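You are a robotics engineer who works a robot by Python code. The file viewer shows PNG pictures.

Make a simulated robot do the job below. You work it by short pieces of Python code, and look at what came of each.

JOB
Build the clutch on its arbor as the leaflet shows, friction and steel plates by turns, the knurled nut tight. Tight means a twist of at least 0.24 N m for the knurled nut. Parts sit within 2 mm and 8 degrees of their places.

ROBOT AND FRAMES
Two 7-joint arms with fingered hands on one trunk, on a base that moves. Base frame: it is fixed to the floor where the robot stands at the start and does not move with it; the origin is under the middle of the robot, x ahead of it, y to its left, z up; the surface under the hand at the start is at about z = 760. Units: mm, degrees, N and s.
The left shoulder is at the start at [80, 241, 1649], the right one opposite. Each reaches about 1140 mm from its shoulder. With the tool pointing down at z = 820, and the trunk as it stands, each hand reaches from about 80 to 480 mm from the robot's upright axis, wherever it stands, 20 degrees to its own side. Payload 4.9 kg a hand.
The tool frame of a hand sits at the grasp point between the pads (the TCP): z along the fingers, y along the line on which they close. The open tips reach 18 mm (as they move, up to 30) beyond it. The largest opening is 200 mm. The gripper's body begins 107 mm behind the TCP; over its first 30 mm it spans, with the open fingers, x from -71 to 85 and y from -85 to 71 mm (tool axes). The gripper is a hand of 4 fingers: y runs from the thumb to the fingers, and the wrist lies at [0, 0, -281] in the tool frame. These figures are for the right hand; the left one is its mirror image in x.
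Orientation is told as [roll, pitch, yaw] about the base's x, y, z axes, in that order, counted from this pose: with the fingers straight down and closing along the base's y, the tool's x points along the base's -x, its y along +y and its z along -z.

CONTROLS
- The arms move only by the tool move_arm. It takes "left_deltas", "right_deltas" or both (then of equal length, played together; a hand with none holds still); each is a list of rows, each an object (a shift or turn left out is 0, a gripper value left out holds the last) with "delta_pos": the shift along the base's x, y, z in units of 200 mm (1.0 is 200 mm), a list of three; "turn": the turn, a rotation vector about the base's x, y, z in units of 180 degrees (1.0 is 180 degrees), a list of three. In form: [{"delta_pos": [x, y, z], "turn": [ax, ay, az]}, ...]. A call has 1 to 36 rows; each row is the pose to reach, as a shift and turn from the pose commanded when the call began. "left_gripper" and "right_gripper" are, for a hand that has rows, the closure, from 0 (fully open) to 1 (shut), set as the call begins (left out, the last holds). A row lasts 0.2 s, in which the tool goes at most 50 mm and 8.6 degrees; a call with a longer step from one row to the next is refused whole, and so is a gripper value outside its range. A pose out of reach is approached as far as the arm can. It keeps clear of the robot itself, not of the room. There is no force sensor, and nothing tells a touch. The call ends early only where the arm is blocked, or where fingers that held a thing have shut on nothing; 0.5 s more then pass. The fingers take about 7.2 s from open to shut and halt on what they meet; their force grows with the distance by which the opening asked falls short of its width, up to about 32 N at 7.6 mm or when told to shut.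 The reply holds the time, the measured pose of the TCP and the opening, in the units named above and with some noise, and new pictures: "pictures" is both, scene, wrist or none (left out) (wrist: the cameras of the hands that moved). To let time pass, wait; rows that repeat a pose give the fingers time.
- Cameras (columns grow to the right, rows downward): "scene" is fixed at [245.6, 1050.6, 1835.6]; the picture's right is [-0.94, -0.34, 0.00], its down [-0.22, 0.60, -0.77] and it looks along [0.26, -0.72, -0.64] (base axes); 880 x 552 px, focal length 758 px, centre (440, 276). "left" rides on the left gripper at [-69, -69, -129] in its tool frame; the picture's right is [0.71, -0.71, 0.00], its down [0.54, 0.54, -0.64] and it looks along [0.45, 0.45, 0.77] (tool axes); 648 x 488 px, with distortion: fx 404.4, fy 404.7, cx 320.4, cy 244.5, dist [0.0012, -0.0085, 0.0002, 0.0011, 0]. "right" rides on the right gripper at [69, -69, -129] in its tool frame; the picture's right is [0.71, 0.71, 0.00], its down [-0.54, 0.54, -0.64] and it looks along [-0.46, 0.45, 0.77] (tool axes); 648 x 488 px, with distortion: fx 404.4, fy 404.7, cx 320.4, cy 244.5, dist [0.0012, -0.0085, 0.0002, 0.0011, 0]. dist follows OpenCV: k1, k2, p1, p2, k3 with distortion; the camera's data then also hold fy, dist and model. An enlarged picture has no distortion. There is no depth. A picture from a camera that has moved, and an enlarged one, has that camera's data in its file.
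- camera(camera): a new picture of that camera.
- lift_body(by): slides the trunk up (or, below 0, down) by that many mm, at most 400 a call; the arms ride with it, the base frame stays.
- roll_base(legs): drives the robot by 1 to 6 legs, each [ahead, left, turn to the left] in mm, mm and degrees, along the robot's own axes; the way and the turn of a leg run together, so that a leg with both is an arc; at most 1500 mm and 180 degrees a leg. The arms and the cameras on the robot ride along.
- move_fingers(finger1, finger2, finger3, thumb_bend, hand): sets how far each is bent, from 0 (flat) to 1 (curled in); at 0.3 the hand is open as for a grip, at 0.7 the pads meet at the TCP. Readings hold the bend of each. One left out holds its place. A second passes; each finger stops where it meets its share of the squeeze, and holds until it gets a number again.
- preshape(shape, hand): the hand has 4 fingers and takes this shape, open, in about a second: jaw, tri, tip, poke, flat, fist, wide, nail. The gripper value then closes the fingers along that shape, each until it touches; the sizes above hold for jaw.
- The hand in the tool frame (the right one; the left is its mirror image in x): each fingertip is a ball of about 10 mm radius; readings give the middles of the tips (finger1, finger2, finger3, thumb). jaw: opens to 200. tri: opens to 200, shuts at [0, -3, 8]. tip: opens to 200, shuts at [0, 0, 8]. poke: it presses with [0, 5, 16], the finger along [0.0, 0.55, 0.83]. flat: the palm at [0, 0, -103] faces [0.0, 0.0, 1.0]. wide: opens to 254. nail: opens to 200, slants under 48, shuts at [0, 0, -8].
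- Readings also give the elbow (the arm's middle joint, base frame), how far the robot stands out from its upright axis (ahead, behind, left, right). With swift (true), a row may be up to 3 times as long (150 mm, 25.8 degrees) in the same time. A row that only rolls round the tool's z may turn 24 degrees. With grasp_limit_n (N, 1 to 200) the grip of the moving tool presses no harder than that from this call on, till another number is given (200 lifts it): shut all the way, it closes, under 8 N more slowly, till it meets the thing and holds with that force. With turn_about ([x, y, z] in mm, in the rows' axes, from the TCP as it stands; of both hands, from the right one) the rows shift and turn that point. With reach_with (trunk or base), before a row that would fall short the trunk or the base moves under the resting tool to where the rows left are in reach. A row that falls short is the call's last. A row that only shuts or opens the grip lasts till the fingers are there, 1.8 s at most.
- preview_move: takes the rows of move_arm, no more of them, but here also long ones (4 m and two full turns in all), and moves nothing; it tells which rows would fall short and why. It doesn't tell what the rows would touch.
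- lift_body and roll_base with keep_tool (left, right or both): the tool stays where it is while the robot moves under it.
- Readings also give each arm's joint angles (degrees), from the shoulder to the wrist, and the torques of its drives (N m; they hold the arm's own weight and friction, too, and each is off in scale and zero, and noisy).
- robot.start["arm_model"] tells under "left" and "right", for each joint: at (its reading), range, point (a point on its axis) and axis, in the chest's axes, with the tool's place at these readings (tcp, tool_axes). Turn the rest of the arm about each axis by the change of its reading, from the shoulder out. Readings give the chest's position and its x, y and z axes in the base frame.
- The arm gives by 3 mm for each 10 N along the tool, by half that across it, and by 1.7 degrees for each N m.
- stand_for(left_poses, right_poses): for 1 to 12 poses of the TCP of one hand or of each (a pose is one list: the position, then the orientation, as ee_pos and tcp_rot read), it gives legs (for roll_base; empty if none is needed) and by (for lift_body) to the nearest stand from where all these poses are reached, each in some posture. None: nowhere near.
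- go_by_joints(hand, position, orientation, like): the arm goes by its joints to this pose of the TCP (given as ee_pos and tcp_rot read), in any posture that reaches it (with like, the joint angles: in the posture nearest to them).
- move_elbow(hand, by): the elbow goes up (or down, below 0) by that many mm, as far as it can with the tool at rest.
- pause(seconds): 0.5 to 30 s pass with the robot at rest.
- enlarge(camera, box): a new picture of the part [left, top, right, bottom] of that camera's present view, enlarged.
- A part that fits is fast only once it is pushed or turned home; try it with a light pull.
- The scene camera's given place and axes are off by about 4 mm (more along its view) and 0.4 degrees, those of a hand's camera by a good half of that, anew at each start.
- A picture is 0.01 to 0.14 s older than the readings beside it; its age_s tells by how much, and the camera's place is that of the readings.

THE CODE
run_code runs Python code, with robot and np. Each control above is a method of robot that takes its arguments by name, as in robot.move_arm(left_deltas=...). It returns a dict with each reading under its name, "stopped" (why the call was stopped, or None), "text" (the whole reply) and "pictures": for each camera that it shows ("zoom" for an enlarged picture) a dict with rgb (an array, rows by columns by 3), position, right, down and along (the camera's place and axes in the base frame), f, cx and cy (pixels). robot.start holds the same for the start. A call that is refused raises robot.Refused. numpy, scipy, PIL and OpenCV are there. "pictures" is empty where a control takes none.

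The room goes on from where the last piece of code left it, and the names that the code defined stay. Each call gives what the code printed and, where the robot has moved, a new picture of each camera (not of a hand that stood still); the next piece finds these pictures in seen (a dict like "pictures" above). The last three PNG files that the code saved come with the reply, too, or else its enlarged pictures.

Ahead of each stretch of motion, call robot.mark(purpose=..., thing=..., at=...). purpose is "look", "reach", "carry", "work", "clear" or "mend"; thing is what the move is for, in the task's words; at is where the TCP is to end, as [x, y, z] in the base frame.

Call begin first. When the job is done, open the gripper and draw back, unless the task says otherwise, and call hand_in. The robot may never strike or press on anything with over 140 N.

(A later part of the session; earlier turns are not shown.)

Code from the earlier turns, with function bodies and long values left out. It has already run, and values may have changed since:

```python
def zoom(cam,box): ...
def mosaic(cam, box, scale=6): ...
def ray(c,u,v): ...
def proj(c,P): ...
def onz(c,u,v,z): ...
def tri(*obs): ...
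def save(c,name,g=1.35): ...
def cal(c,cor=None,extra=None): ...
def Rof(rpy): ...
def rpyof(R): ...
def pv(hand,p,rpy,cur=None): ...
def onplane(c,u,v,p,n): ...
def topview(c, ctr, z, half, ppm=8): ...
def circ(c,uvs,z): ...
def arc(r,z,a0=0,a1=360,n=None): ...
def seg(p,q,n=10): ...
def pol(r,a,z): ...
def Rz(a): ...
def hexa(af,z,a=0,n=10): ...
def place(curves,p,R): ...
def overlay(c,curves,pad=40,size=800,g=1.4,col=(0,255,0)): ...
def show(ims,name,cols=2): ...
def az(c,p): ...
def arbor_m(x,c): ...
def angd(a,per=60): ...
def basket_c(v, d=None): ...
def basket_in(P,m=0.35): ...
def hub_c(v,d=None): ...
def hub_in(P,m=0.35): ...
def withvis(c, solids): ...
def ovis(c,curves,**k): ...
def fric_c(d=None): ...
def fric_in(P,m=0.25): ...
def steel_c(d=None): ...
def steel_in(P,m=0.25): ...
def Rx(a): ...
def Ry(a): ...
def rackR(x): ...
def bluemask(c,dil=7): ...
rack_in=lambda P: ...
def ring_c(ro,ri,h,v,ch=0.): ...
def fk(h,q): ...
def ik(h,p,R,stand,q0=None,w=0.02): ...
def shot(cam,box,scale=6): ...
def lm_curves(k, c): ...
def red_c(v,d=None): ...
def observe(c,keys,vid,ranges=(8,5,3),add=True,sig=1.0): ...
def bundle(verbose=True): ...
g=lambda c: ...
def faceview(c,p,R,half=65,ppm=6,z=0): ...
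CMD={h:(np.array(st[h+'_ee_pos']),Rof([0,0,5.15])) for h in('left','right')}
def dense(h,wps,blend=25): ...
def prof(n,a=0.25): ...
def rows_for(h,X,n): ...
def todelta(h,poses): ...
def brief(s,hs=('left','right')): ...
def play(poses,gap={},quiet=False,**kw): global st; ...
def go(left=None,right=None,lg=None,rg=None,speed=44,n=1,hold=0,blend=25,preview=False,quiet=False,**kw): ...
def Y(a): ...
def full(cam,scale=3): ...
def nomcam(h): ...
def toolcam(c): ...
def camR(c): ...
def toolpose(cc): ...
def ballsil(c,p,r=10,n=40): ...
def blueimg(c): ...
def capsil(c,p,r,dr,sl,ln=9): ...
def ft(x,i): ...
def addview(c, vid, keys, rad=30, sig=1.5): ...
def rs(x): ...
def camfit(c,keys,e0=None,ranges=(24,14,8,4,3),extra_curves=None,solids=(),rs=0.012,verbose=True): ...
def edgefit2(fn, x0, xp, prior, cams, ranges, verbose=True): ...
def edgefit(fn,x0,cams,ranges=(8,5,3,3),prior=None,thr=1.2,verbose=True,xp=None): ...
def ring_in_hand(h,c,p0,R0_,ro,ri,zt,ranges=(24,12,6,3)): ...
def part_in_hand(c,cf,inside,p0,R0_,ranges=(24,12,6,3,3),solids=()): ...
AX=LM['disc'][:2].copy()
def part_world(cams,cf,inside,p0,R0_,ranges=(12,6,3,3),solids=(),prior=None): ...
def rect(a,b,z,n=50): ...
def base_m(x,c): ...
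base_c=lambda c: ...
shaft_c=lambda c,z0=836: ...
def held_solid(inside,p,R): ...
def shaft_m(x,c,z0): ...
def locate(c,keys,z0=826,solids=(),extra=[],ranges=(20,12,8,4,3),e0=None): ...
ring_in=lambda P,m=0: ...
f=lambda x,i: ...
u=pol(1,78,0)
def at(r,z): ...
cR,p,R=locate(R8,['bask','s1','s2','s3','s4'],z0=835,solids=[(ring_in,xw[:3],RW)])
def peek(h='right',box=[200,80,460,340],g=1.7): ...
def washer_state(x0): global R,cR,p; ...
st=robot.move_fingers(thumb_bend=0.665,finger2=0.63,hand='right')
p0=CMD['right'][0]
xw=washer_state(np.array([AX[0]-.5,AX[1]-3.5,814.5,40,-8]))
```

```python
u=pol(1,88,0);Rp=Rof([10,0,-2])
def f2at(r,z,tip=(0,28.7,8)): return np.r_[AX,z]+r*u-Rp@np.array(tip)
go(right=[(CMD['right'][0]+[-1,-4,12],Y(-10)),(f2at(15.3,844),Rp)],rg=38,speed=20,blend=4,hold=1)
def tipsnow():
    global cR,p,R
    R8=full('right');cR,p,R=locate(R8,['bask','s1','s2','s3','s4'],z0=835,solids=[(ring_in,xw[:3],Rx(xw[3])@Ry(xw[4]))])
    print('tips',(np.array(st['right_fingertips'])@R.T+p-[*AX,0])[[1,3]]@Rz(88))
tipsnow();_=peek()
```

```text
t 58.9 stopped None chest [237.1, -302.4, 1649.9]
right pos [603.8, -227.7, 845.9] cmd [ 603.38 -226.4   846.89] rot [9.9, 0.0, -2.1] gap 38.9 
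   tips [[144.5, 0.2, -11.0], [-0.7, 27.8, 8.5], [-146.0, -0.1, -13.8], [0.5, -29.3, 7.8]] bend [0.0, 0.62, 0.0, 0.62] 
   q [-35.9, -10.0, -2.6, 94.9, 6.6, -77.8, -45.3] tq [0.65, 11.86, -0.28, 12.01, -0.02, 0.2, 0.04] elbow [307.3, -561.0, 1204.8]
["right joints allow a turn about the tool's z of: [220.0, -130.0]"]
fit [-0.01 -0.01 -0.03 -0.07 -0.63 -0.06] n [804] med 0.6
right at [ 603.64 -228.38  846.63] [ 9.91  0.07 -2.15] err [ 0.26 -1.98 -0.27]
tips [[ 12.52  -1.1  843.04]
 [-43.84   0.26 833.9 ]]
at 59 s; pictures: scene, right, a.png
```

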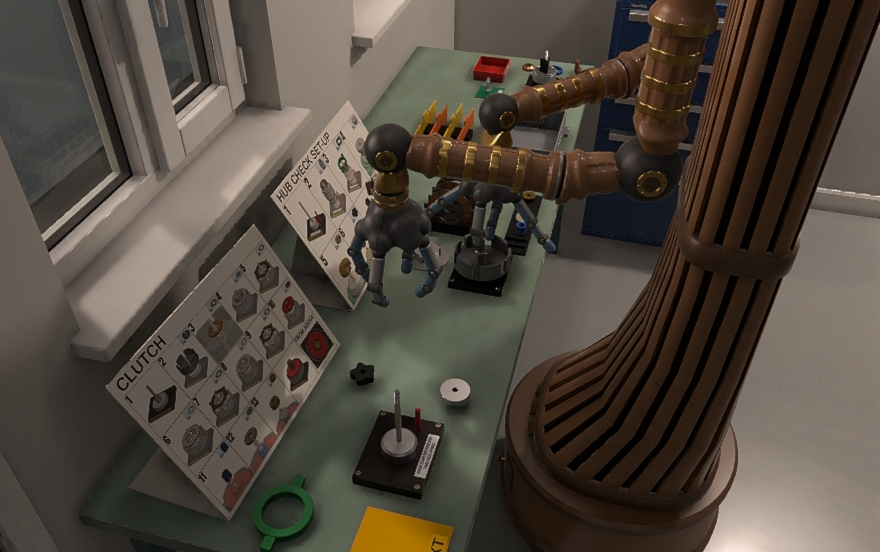

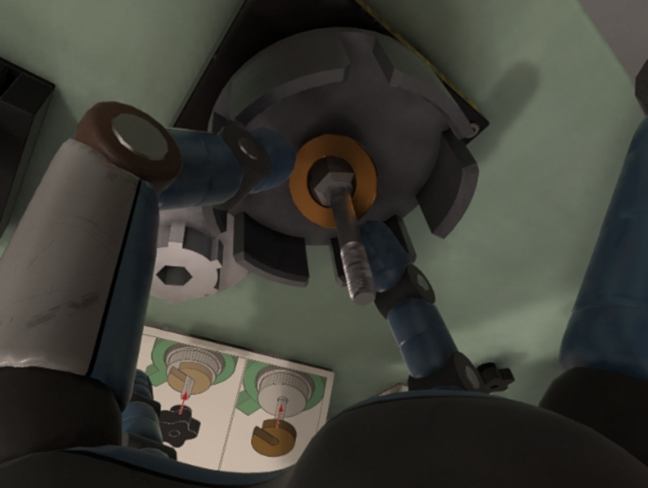

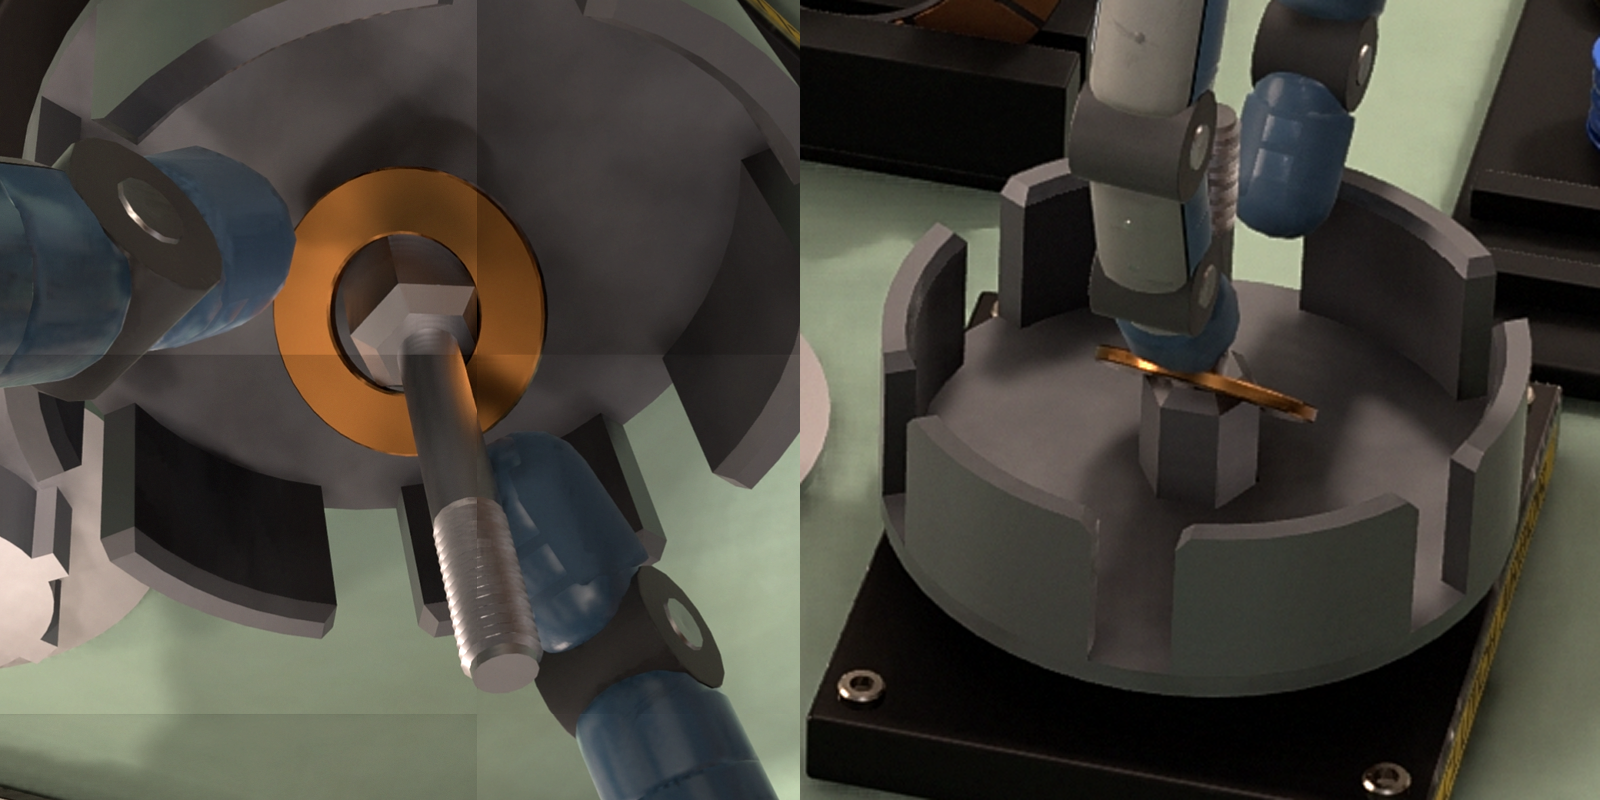

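```python
v=pol(1,178,0);p0=CMD['right'][0]
go(right=[(p0+3*u+.7*v-[0,0,3],Rp),(p0+3.6*u+.7*v-[0,0,10.3],Rp)],rg=35,speed=3,blend=1)
xw=washer_state(np.array([AX[0]-.5,AX[1]-7,822.5,0,0]));print('tips',(np.array(st['right_fingertips'])@R.T+p-[*AX,0])[[1,3]]@Rz(88),(xw[:3]-[*AX,0])@Rz(88));_=peek()
```

```text
t 60.4 stopped None chest [237.0, -301.8, 1650.0]
right pos [603.6, -220.8, 838.1] cmd [ 602.81 -222.78  836.59] rot [10.1, 0.0, -2.1] gap 36.6 
   tips [[136.4, 0.7, -4.2], [-0.1, 24.0, 6.2], [-134.3, 0.8, -3.6], [-0.5, -23.1, 4.9]] bend [0.12, 0.65, 0.13, 0.63] 
   q [-36.1, -9.4, -3.1, 93.1, 6.7, -76.3, -44.8] tq [1.53, 7.21, 0.46, 9.57, -0.47, -0.46, -0.06] elbow [311.4, -555.1, 1202.0]
["right joints allow a turn about the tool's z of: [220.0, -130.0]"]
fit [-0.01 -0.01 -0.03  0.89 -1.28 -0.24] n [775] med 0.62
right at [ 603.2  -223.94  836.74] [ 9.97  0.14 -2.18] err [ 0.39 -1.17  0.14]
tips [[ 12.59   2.32 834.79]
 [-33.27  -6.01 827.91]]
fit [ 603.43 -219.48  820.89    7.09   -0.16] n [151] med 0.58
fit [ 603.52 -219.34  820.71    7.43   -0.18] n [148, 56] med 0.6
[ -7.2   -1.16 820.71] tilt 7.432050140980318 high side az 88.63287644702724
dist 9.870067384842487 [ 14.     3.09 825.05]
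tips [[ 12.81   0.09 834.79]
 [-33.81  -0.14 827.91]] [ -7.3    0.11 820.71]
at 61 s; pictures: scene, right, a.png
```

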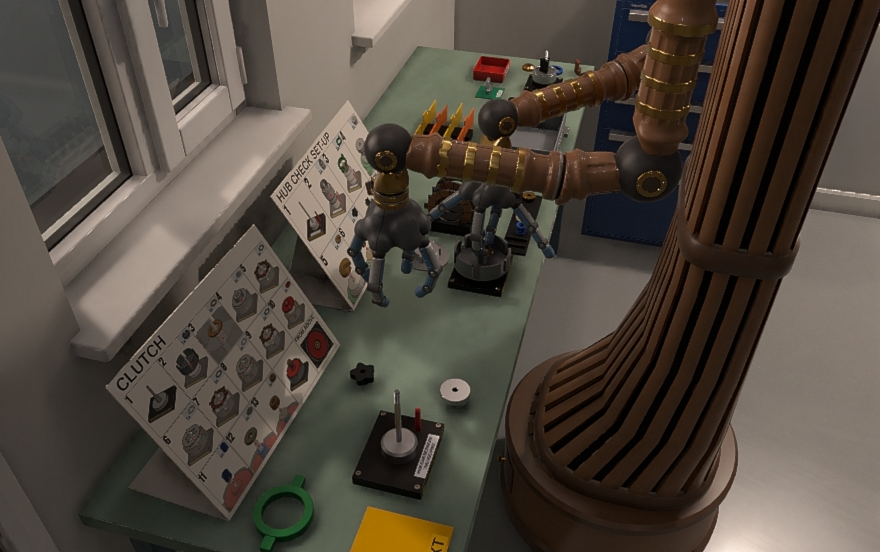

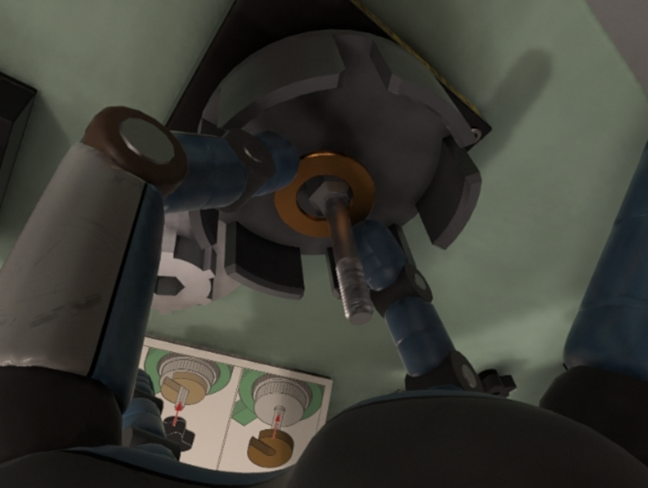

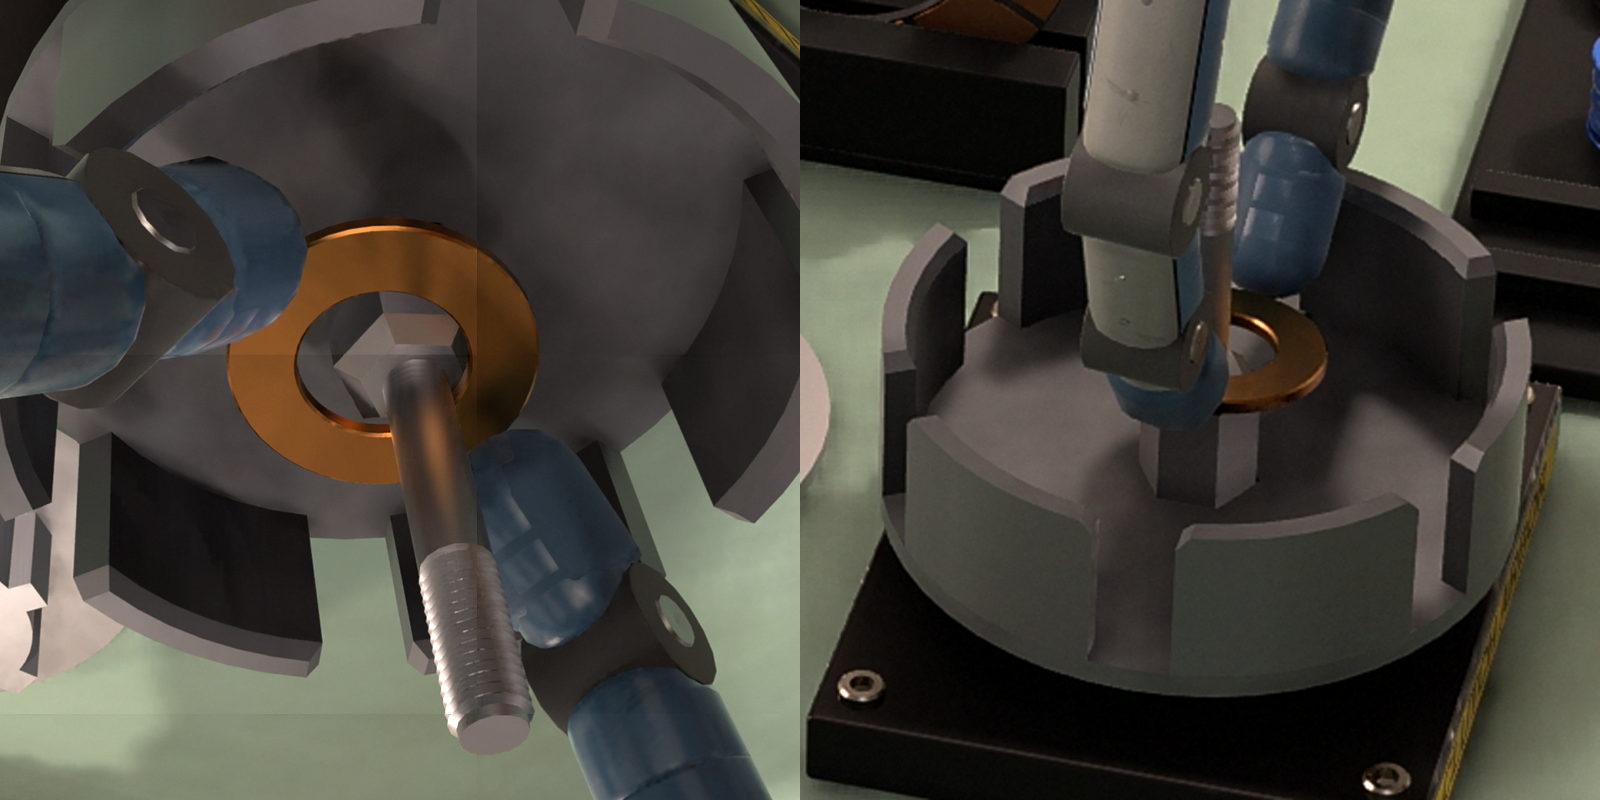

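```python
Rp=Rof([3.5,0,-2])
go(right=[(f2at(15.8,833.3,(0,29.7,8))+.5*v,Rp)],rg=40,speed=20)
def wst(x0):
    global xw
    xw=washer_state(np.array(x0));print('88: tips',(np.array(st['right_fingertips'])@R.T+p-[*AX,0])[[1,3]]@Rz(88),'washer',(xw[:3]-[*AX,0])@Rz(88));import os;os.replace('a.png','b.png');_=peek()
wst([AX[0]-.5,AX[1]-7,823,-3,0])
```

```text
t 61.6 stopped None chest [237.7, -301.7, 1649.9]
right pos [603.6, -226.6, 838.7] cmd [ 602.88 -226.36  839.47] rot [3.3, 0.2, -2.2] gap 39.7 
   tips [[145.8, 0.3, -13.8], [0.0, 31.4, 9.2], [-145.5, 0.2, -14.1], [-0.5, -29.9, 7.5]] bend [0.0, 0.61, 0.0, 0.62] 
   q [-37.2, -6.7, -4.6, 91.2, 1.8, -82.0, -41.1] tq [0.56, 12.63, -0.5, 12.04, -0.12, -0.13, 0.0] elbow [324.8, -538.1, 1199.1]
["right joints allow a turn about the tool's z of: [210.0, -130.0]"]
fit [-0.02 -0.02 -0.02  0.45  0.63  0.1 ] n [845] med 0.61
right at [ 604.34 -226.27  838.64] [ 3.17  0.25 -2.32] err [ 1.46  0.09 -0.84]
tips [[ 17.59   1.99 831.19]
 [-42.75  -8.81 829.49]]
fit [ 603.2  -220.43  822.51   -0.44   -0.04] n [166] med 0.72
fit [ 603.3  -220.33  822.32   -0.05   -0.06] n [161, 56] med 0.6
[ -8.22  -1.15 822.32] tilt 0.07480474560298103 high side az -39.60851146787827
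dist 8.403351945950268 [ 13.66   1.18 823.81]
88: tips [[ 17.67  -1.1  831.19]
 [-43.63  -1.25 829.49]] washer [ -8.29   0.29 822.32]
at 62 s; pictures: scene, right, b.png, a.png
```

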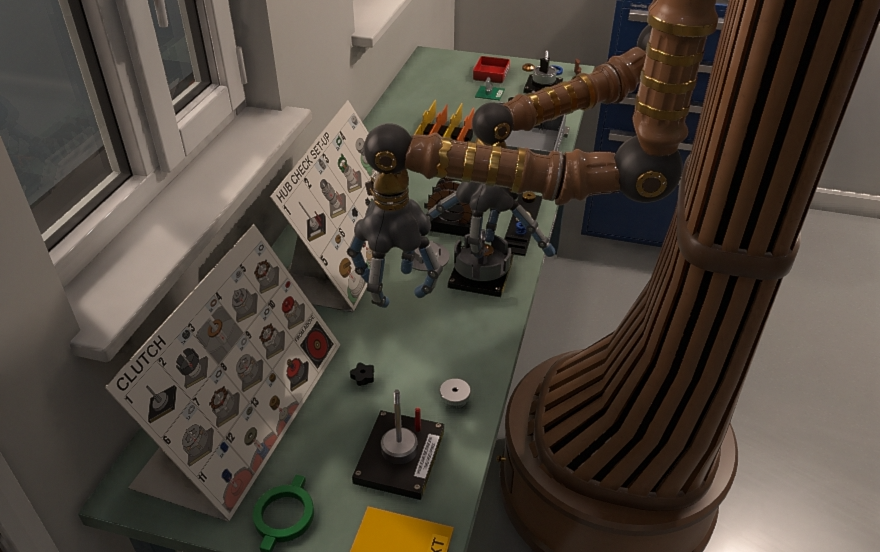

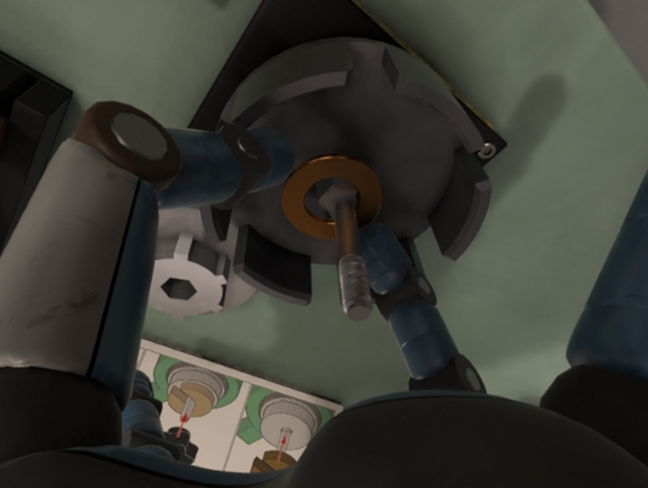

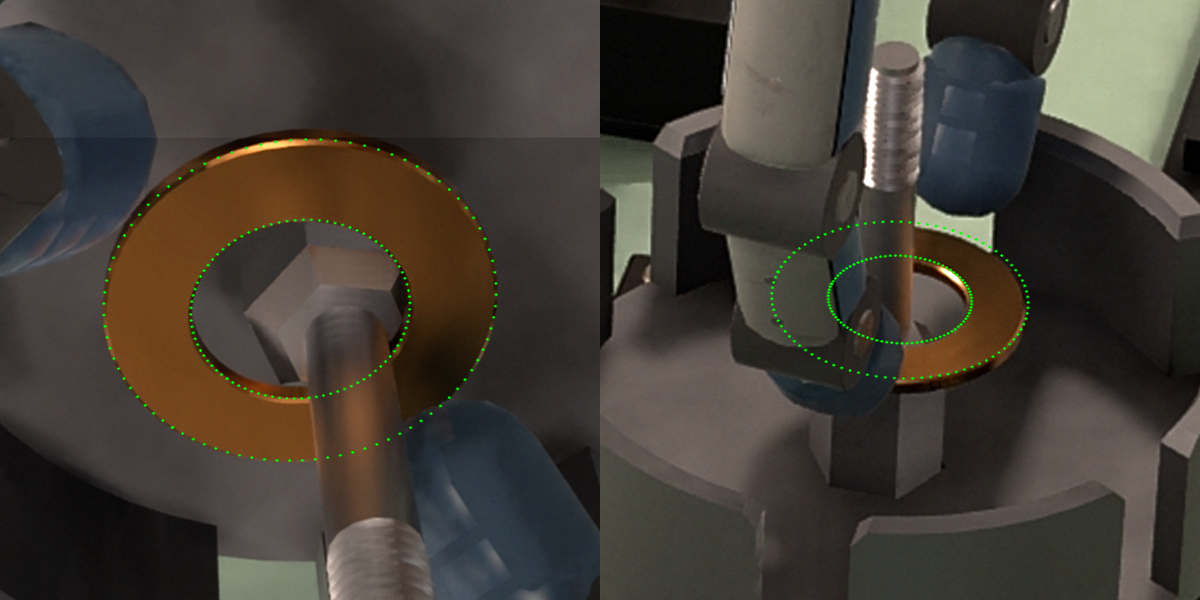

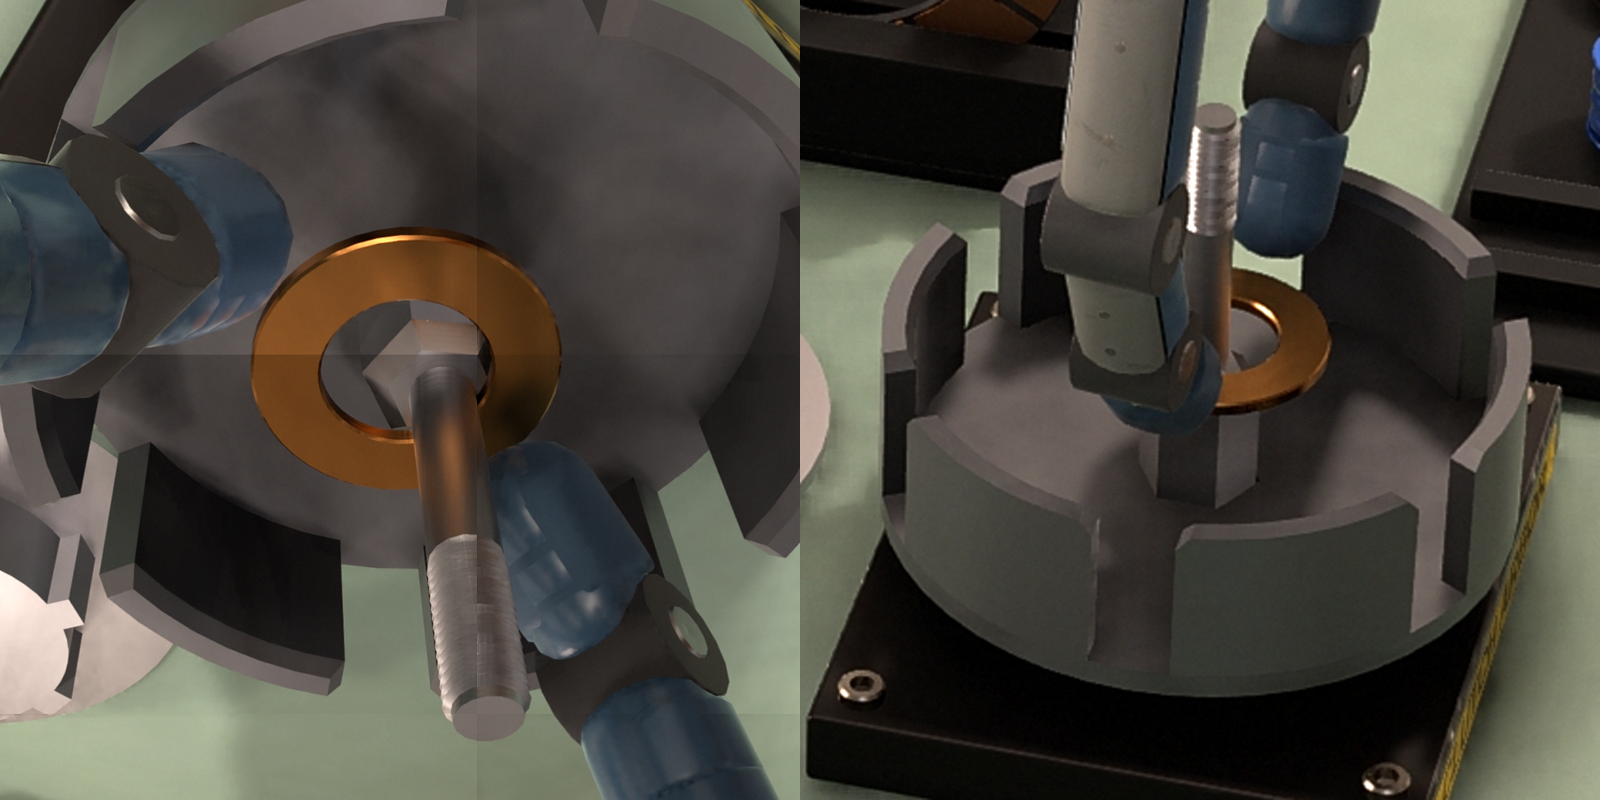

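```python
tip=np.array([0,31.4,9.2]);q=CMD['right'][0]+Rp@tip
Rp=Rof([7,0,-2])
go(right=[(q-1.2*u+1.0*v-Rp@tip,Rp)],speed=10)
wst([AX[0]-.5,AX[1]-7.5,823,-4,0])
```

```text
t 62.5 stopped None chest [237.1, -302.3, 1649.9]
right pos [602.7, -227.2, 837.3] cmd [ 601.83 -227.91  837.51] rot [6.9, 0.0, -2.2] gap 39.6 
   tips [[145.8, 0.3, -13.8], [0.2, 30.0, 7.8], [-145.5, 0.2, -14.1], [-0.2, -29.5, 8.7]] bend [0.0, 0.62, 0.0, 0.62] 
   q [-36.5, -8.6, -3.7, 92.6, 4.1, -78.9, -43.2] tq [0.7, 11.61, -0.53, 12.21, -0.15, 0.06, 0.01] elbow [313.2, -553.6, 1201.2]
["right joints allow a turn about the tool's z of: [220.0, -130.0]"]
fit [-0.01 -0.01 -0.01 -0.2   0.61  0.53] n [814] med 0.6
right at [ 602.53 -228.08  837.48] [ 6.7   0.01 -2.26] err [ 0.7  -0.17 -0.03]
tips [[ 14.27   3.39 833.24]
 [-43.8   -6.99 825.4 ]]
fit [ 602.56 -220.49  822.01    1.     -0.35] n [164] med 0.62
fit [ 602.57 -220.47  821.99    1.27   -0.28] n [162, 56] med 0.49
[ -8.51  -0.47 821.99] tilt 1.2974555011706086 high side az 77.62153440128841
dist 9.327545777173912 [ 13.2    2.86 823.99]
88: tips [[ 14.64   0.86 833.24]
 [-44.35   0.73 825.4 ]] washer [ -8.46   1.02 821.99]
at 63 s; pictures: scene, right, b.png, a.png
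```

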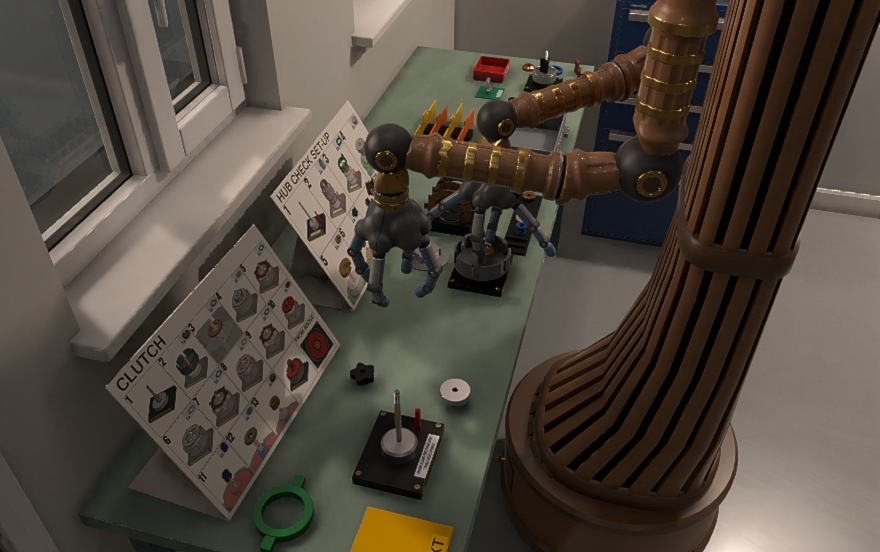

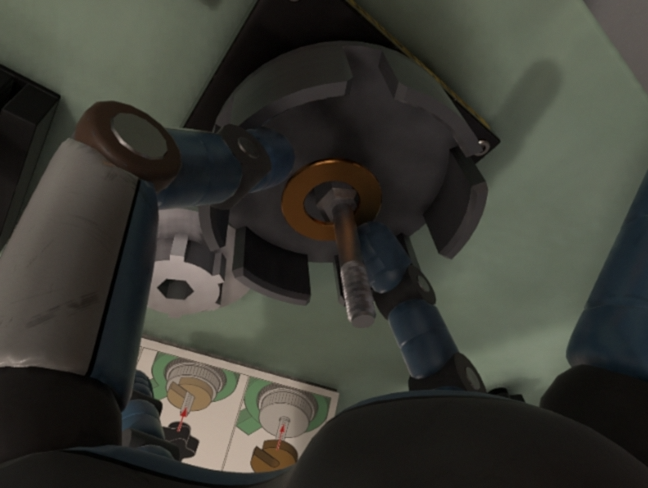

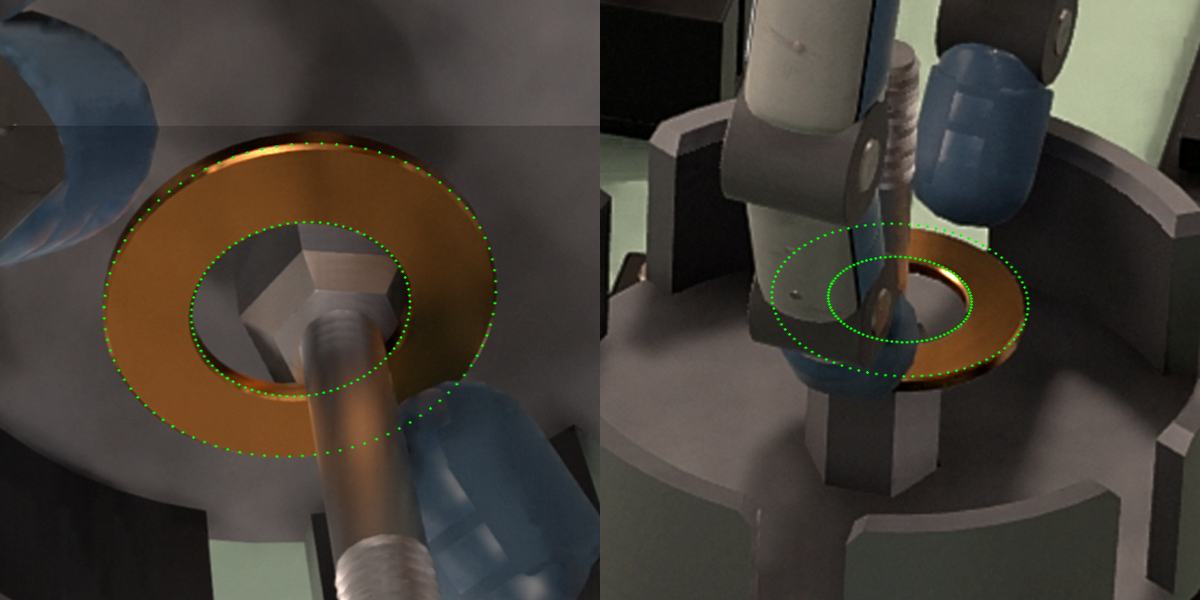

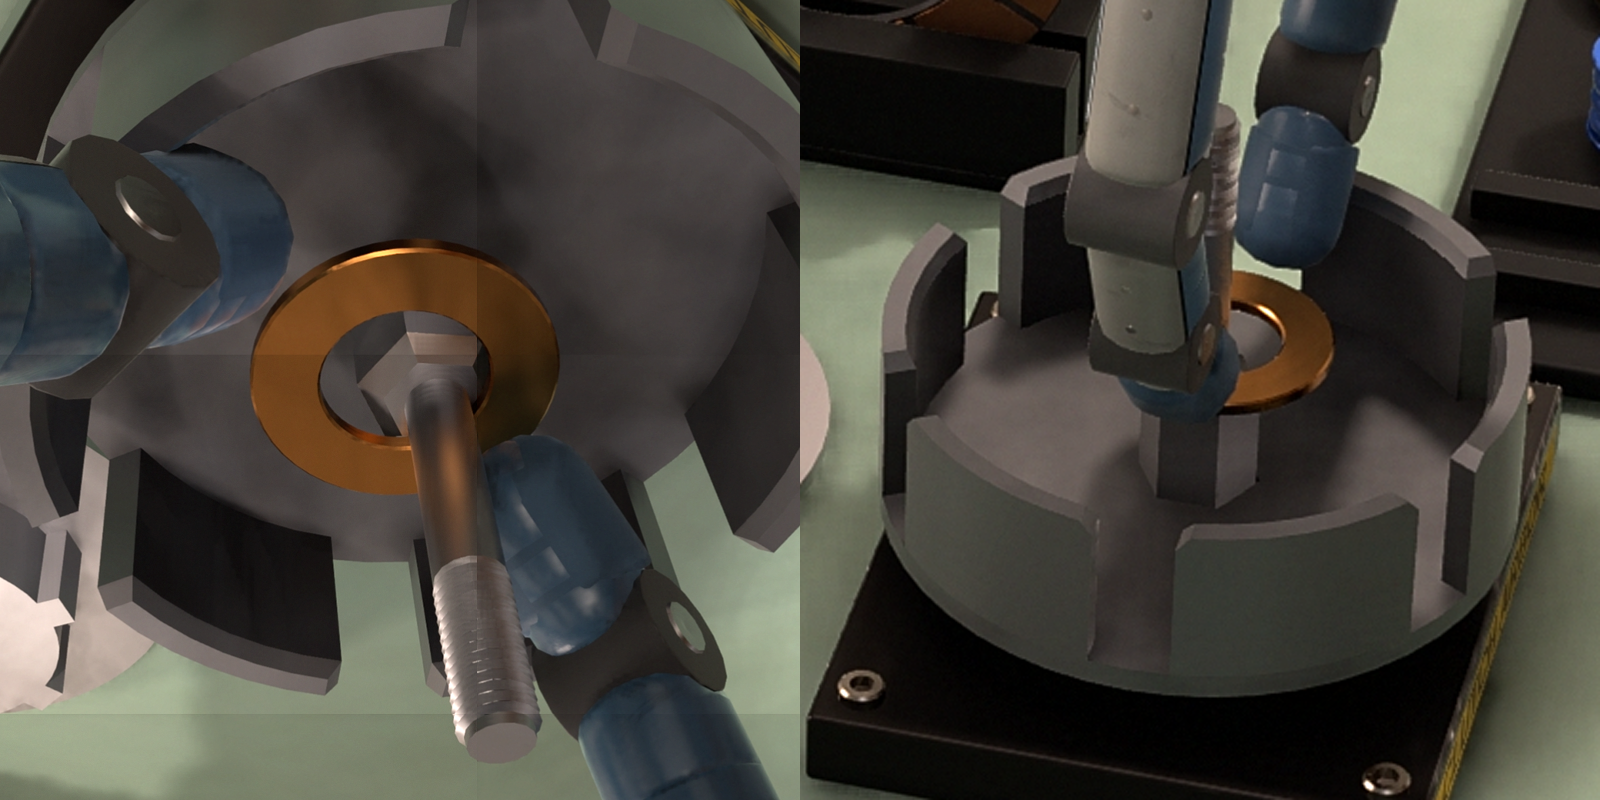

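```python
go(right=[(CMD['right'][0]+[0,0,-1.8]+0.8*u,Rp)],quiet=True)
st=robot.move_fingers(thumb_bend=0.655,hand='right');brief(st,['right'])
wst([AX[0]-.5,AX[1]-5.5,823,-5,0])
```

```text
t 64.4 stopped None chest [237.3, -302.2, 1649.9]
right pos [601.8, -227.1, 835.8] cmd [ 601.86 -227.11  835.71] rot [6.9, 0.0, -2.2] gap 134.2 
   tips [[145.8, 0.3, -13.8], [-0.2, 30.6, 7.7], [-145.5, 0.2, -14.1], [-0.6, -23.0, 8.0]] bend [0.0, 0.62, 0.0, 0.65] 
   q [-36.5, -8.5, -3.8, 92.3, 4.1, -78.7, -43.2] tq [0.17, 12.04, -0.41, 11.81, -0.17, 0.14, 0.02] elbow [313.9, -550.2, 1204.2]
fit [-0.02 -0.01 -0.04 -0.62 -0.71  0.85] n [810] med 0.67
right at [ 602.49 -227.67  835.91] [ 6.66 -0.04 -2.16] err [ 0.63 -0.56  0.2 ]
tips [[ 15.29   3.27 831.82]
 [-37.06  -6.22 825.3 ]]
fit [ 602.24 -220.21  826.09  -13.57   -1.21] n [157] med 0.59
fit [ 602.62 -219.75  825.43  -13.15   -1.38] n [156, 56] med 0.47
[ -7.8   -0.36 825.43] tilt 13.22142087961386 high side az -83.9474562224817
dist 10.023808824073166 [ 13.72   2.96 821.92]
88: tips [[ 15.63   0.56 831.82]
 [-37.58   0.31 825.3 ]] washer [ -7.74   1.   825.43]
at 64 s; pictures: scene, right, b.png, a.png
```

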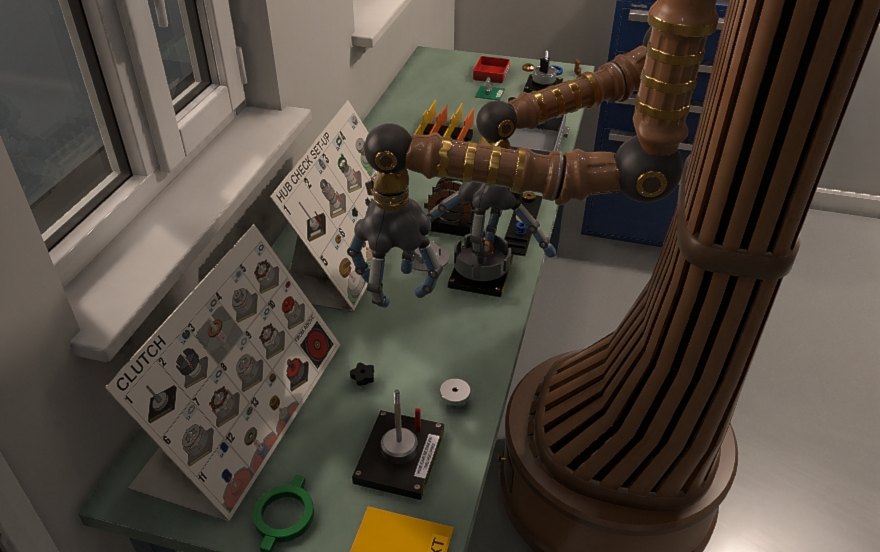

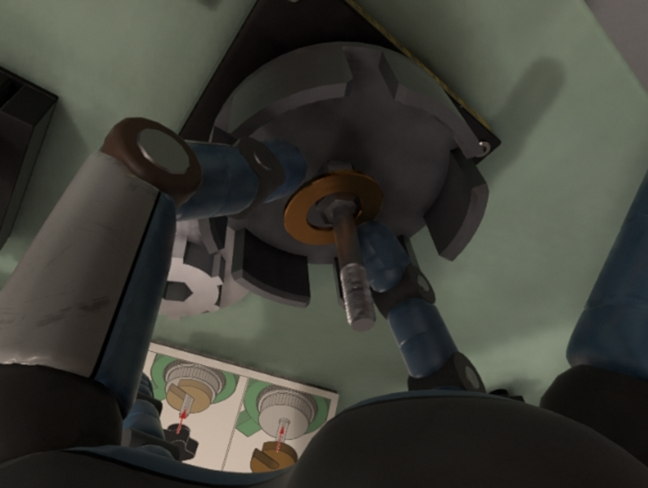

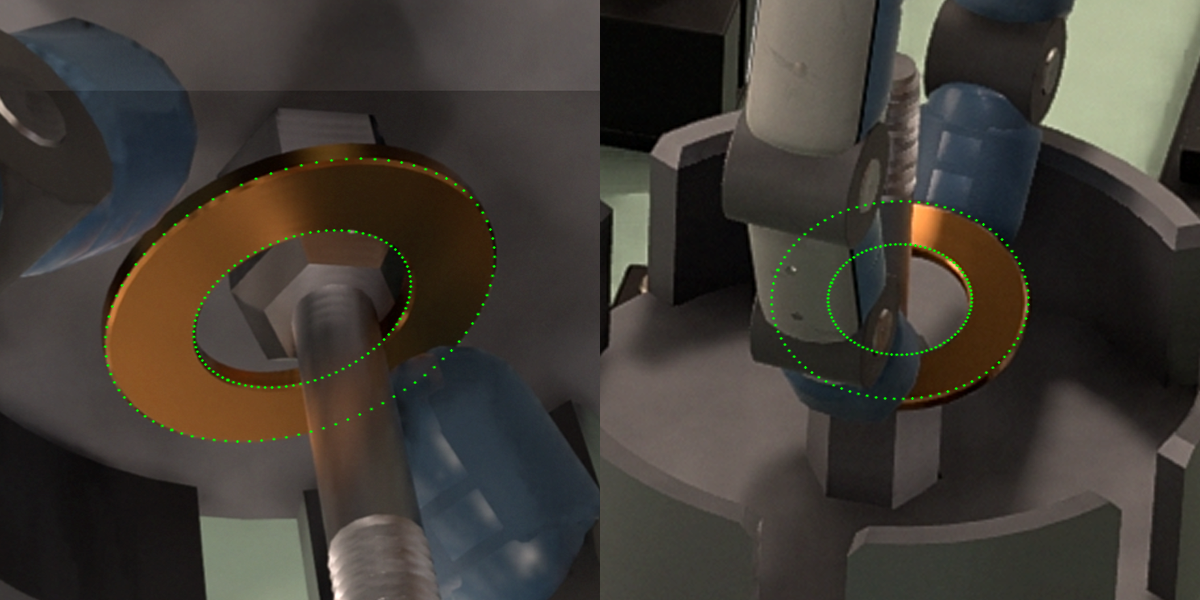

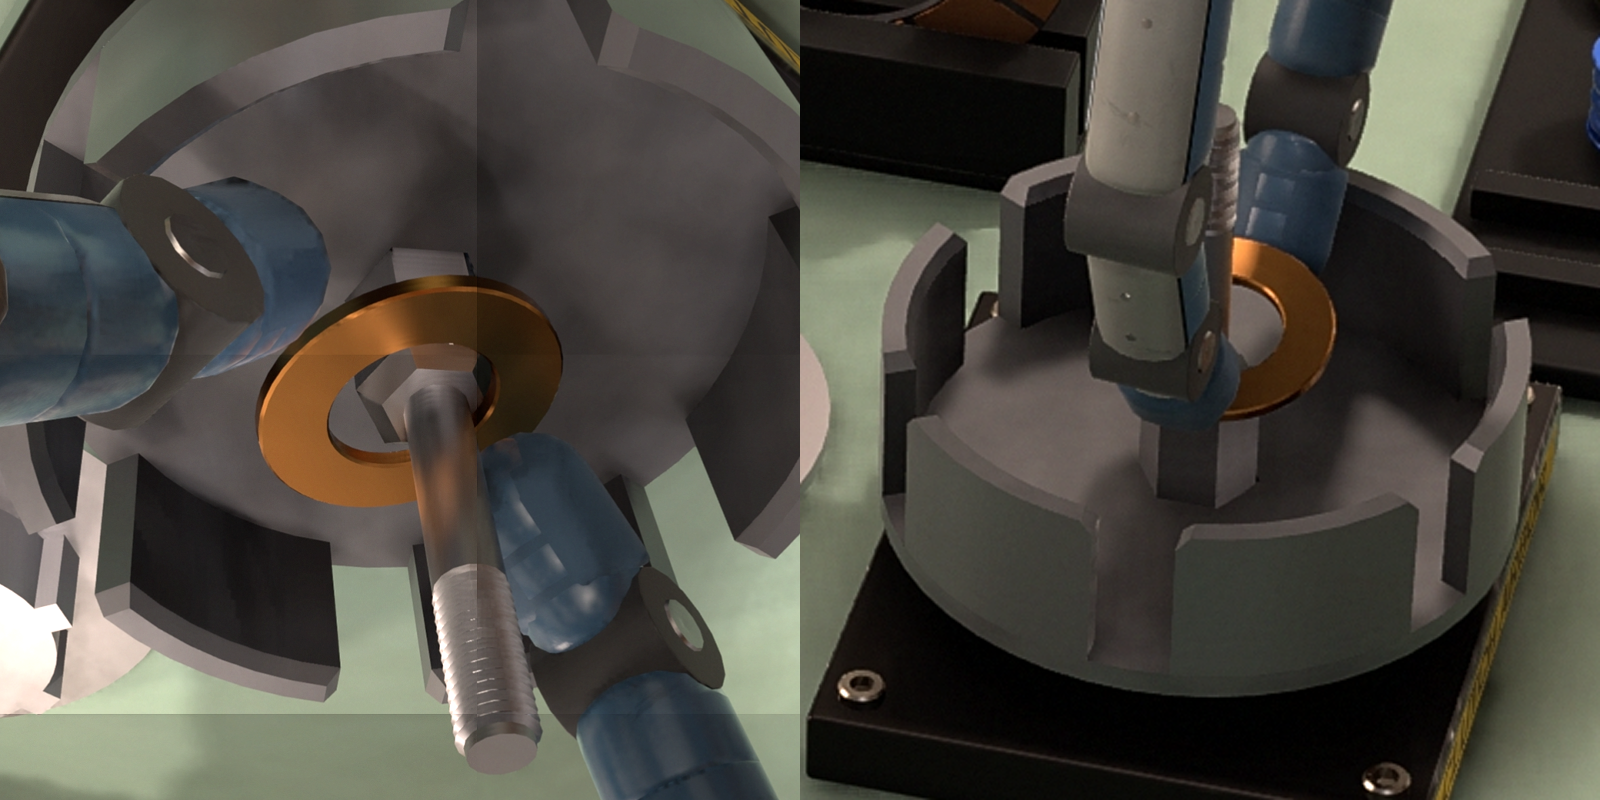

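```python
tip=np.array([0,30.6,7.7]);q=CMD['right'][0]+Rp@tip
Rp=Rof([12.5,0,-2])
go(right=[(q+4.5*u-.4*v-[0,0,.3]-Rp@tip,Rp)],speed=10)
wst([AX[0]-.5,AX[1]-3.5,823,-5,0])
```

```text
t 65.7 stopped None chest [237.2, -302.4, 1649.9]
right pos [601.3, -222.9, 831.1] cmd [ 602.41 -222.86  832.39] rot [12.3, 0.3, -2.0] gap 134.1 
   tips [[145.8, 0.3, -13.8], [-0.6, 29.3, 7.8], [-145.5, 0.2, -14.1], [-0.1, -22.1, 8.1]] bend [0.0, 0.62, 0.0, 0.65] 
   q [-35.4, -10.3, -2.5, 92.7, 8.8, -74.0, -46.8] tq [0.42, 11.6, -0.56, 12.54, 0.06, 0.37, 0.01] elbow [305.6, -561.3, 1203.1]
["right joints allow a turn about the tool's z of: [230.0, -130.0]"]
fit [-0.02 -0.02 -0.04  0.67 -0.53  0.35] n [808] med 0.74
right at [ 601.83 -223.86  831.62] [12.24  0.38 -2.07] err [-0.57 -1.   -0.77]
tips [[ 17.96   4.19 830.2 ]
 [-31.55  -3.89 819.02]]
fit [ 601.84 -214.58  822.1   -11.2    -8.38] n [154] med 0.7
fit [ 601.68 -214.96  822.45  -11.53   -8.36] n [154, 56] med 0.52
[ -3.3    1.56 822.45] tilt 14.202747980561242 high side az -53.680402061689286
dist 10.240438287604062 [ 18.63   2.13 820.19]
88: tips [[ 18.42   1.01 830.2 ]
 [-31.75   1.65 819.02]] washer [ -2.98   2.11 822.45]
at 66 s; pictures: scene, right, b.png, a.png
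```

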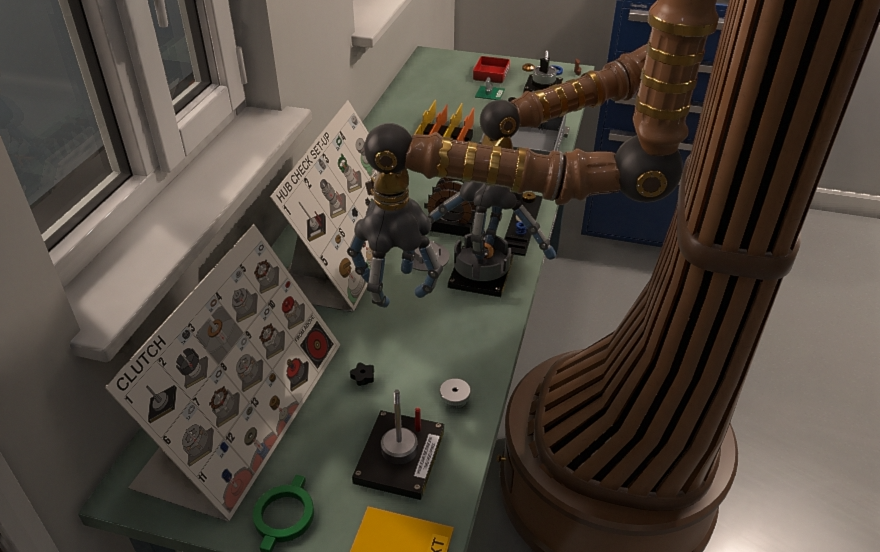

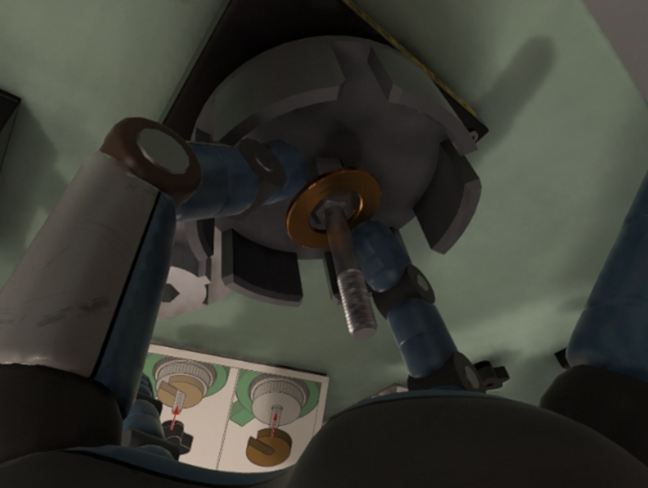

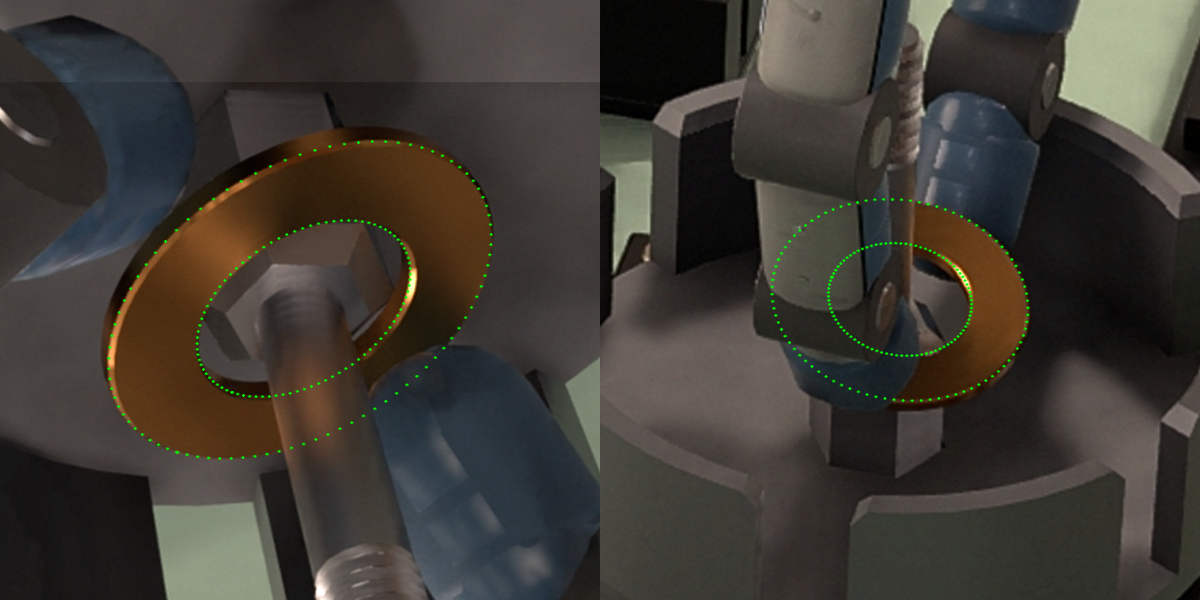

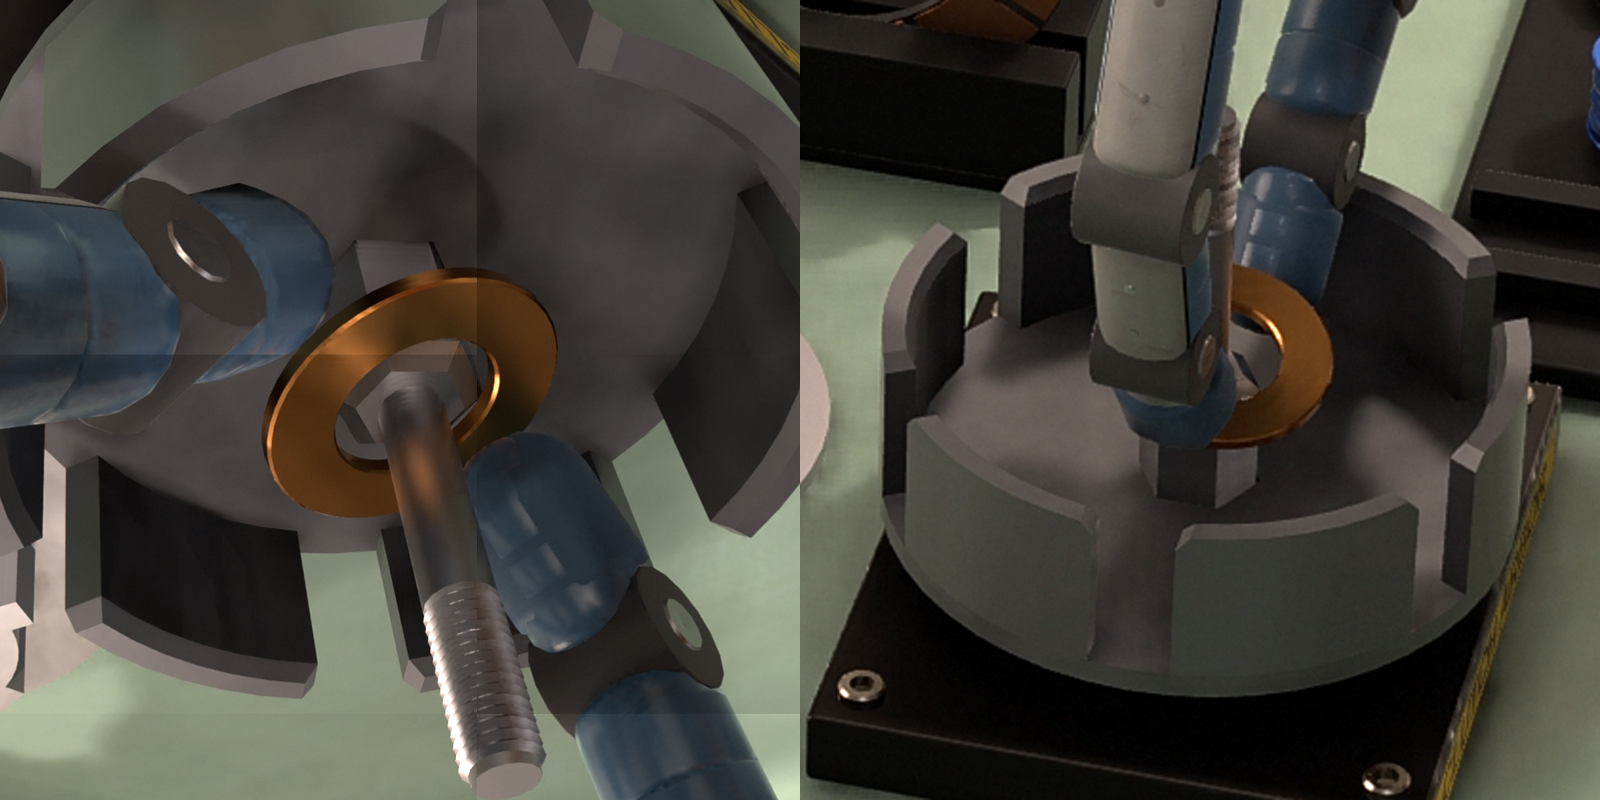

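```python
tip=np.array([0,-22.5,8.]);q=CMD['right'][0]+Rp@tip
Rp=Rof([17.5,0,0])
go(right=[(q+3.2*u-1.8*v-[0,0,5.5]-Rp@tip,Rp)],speed=10)
wst([AX[0],AX[1],819.5,-4,0])
```

```text
t 67.1 stopped None chest [237.0, -302.3, 1649.9]
right pos [605.5, -221.4, 828.9] cmd [ 603.61 -220.89  828.61] rot [17.4, 0.1, 0.1] gap 134.0 
   tips [[145.8, 0.3, -13.8], [-0.6, 29.3, 7.8], [-145.5, 0.2, -14.1], [0.4, -21.3, 8.0]] bend [0.0, 0.62, 0.0, 0.66] 
   q [-34.5, -11.5, -0.8, 92.5, 13.9, -70.1, -53.1] tq [0.92, 8.58, -0.44, 11.0, 0.09, -0.01, -0.01] elbow [296.0, -568.7, 1206.4]
["right joints allow a turn about the tool's z of: [230.0, -120.0]"]
fit [-0.01 -0.02 -0.04  0.83 -0.31 -0.61] n [737] med 0.7
right at [ 604.18 -221.78  828.88] [17.3   0.23  0.03] err [ 0.56 -0.89  0.27]
tips [[ 20.3    3.41 830.14]
 [-27.12  -5.6  814.91]]
fit [ 610.16 -203.66  809.24   11.94    0.23] n [93] med 0.97
fit [ 610.62 -203.39  808.72   18.8     5.66] n [64, 37] med 0.59
[  9.87  -4.79 808.72] tilt 19.600615405870073 high side az 107.08784600516661
dist 14.480161850182224 [ 26.14   7.26 817.46]
88: tips [[ 20.58  -0.16 830.14]
 [-27.68  -0.81 814.91]] washer [  8.89  -6.43 808.72]
at 67 s; pictures: scene, right, b.png, a.png
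```

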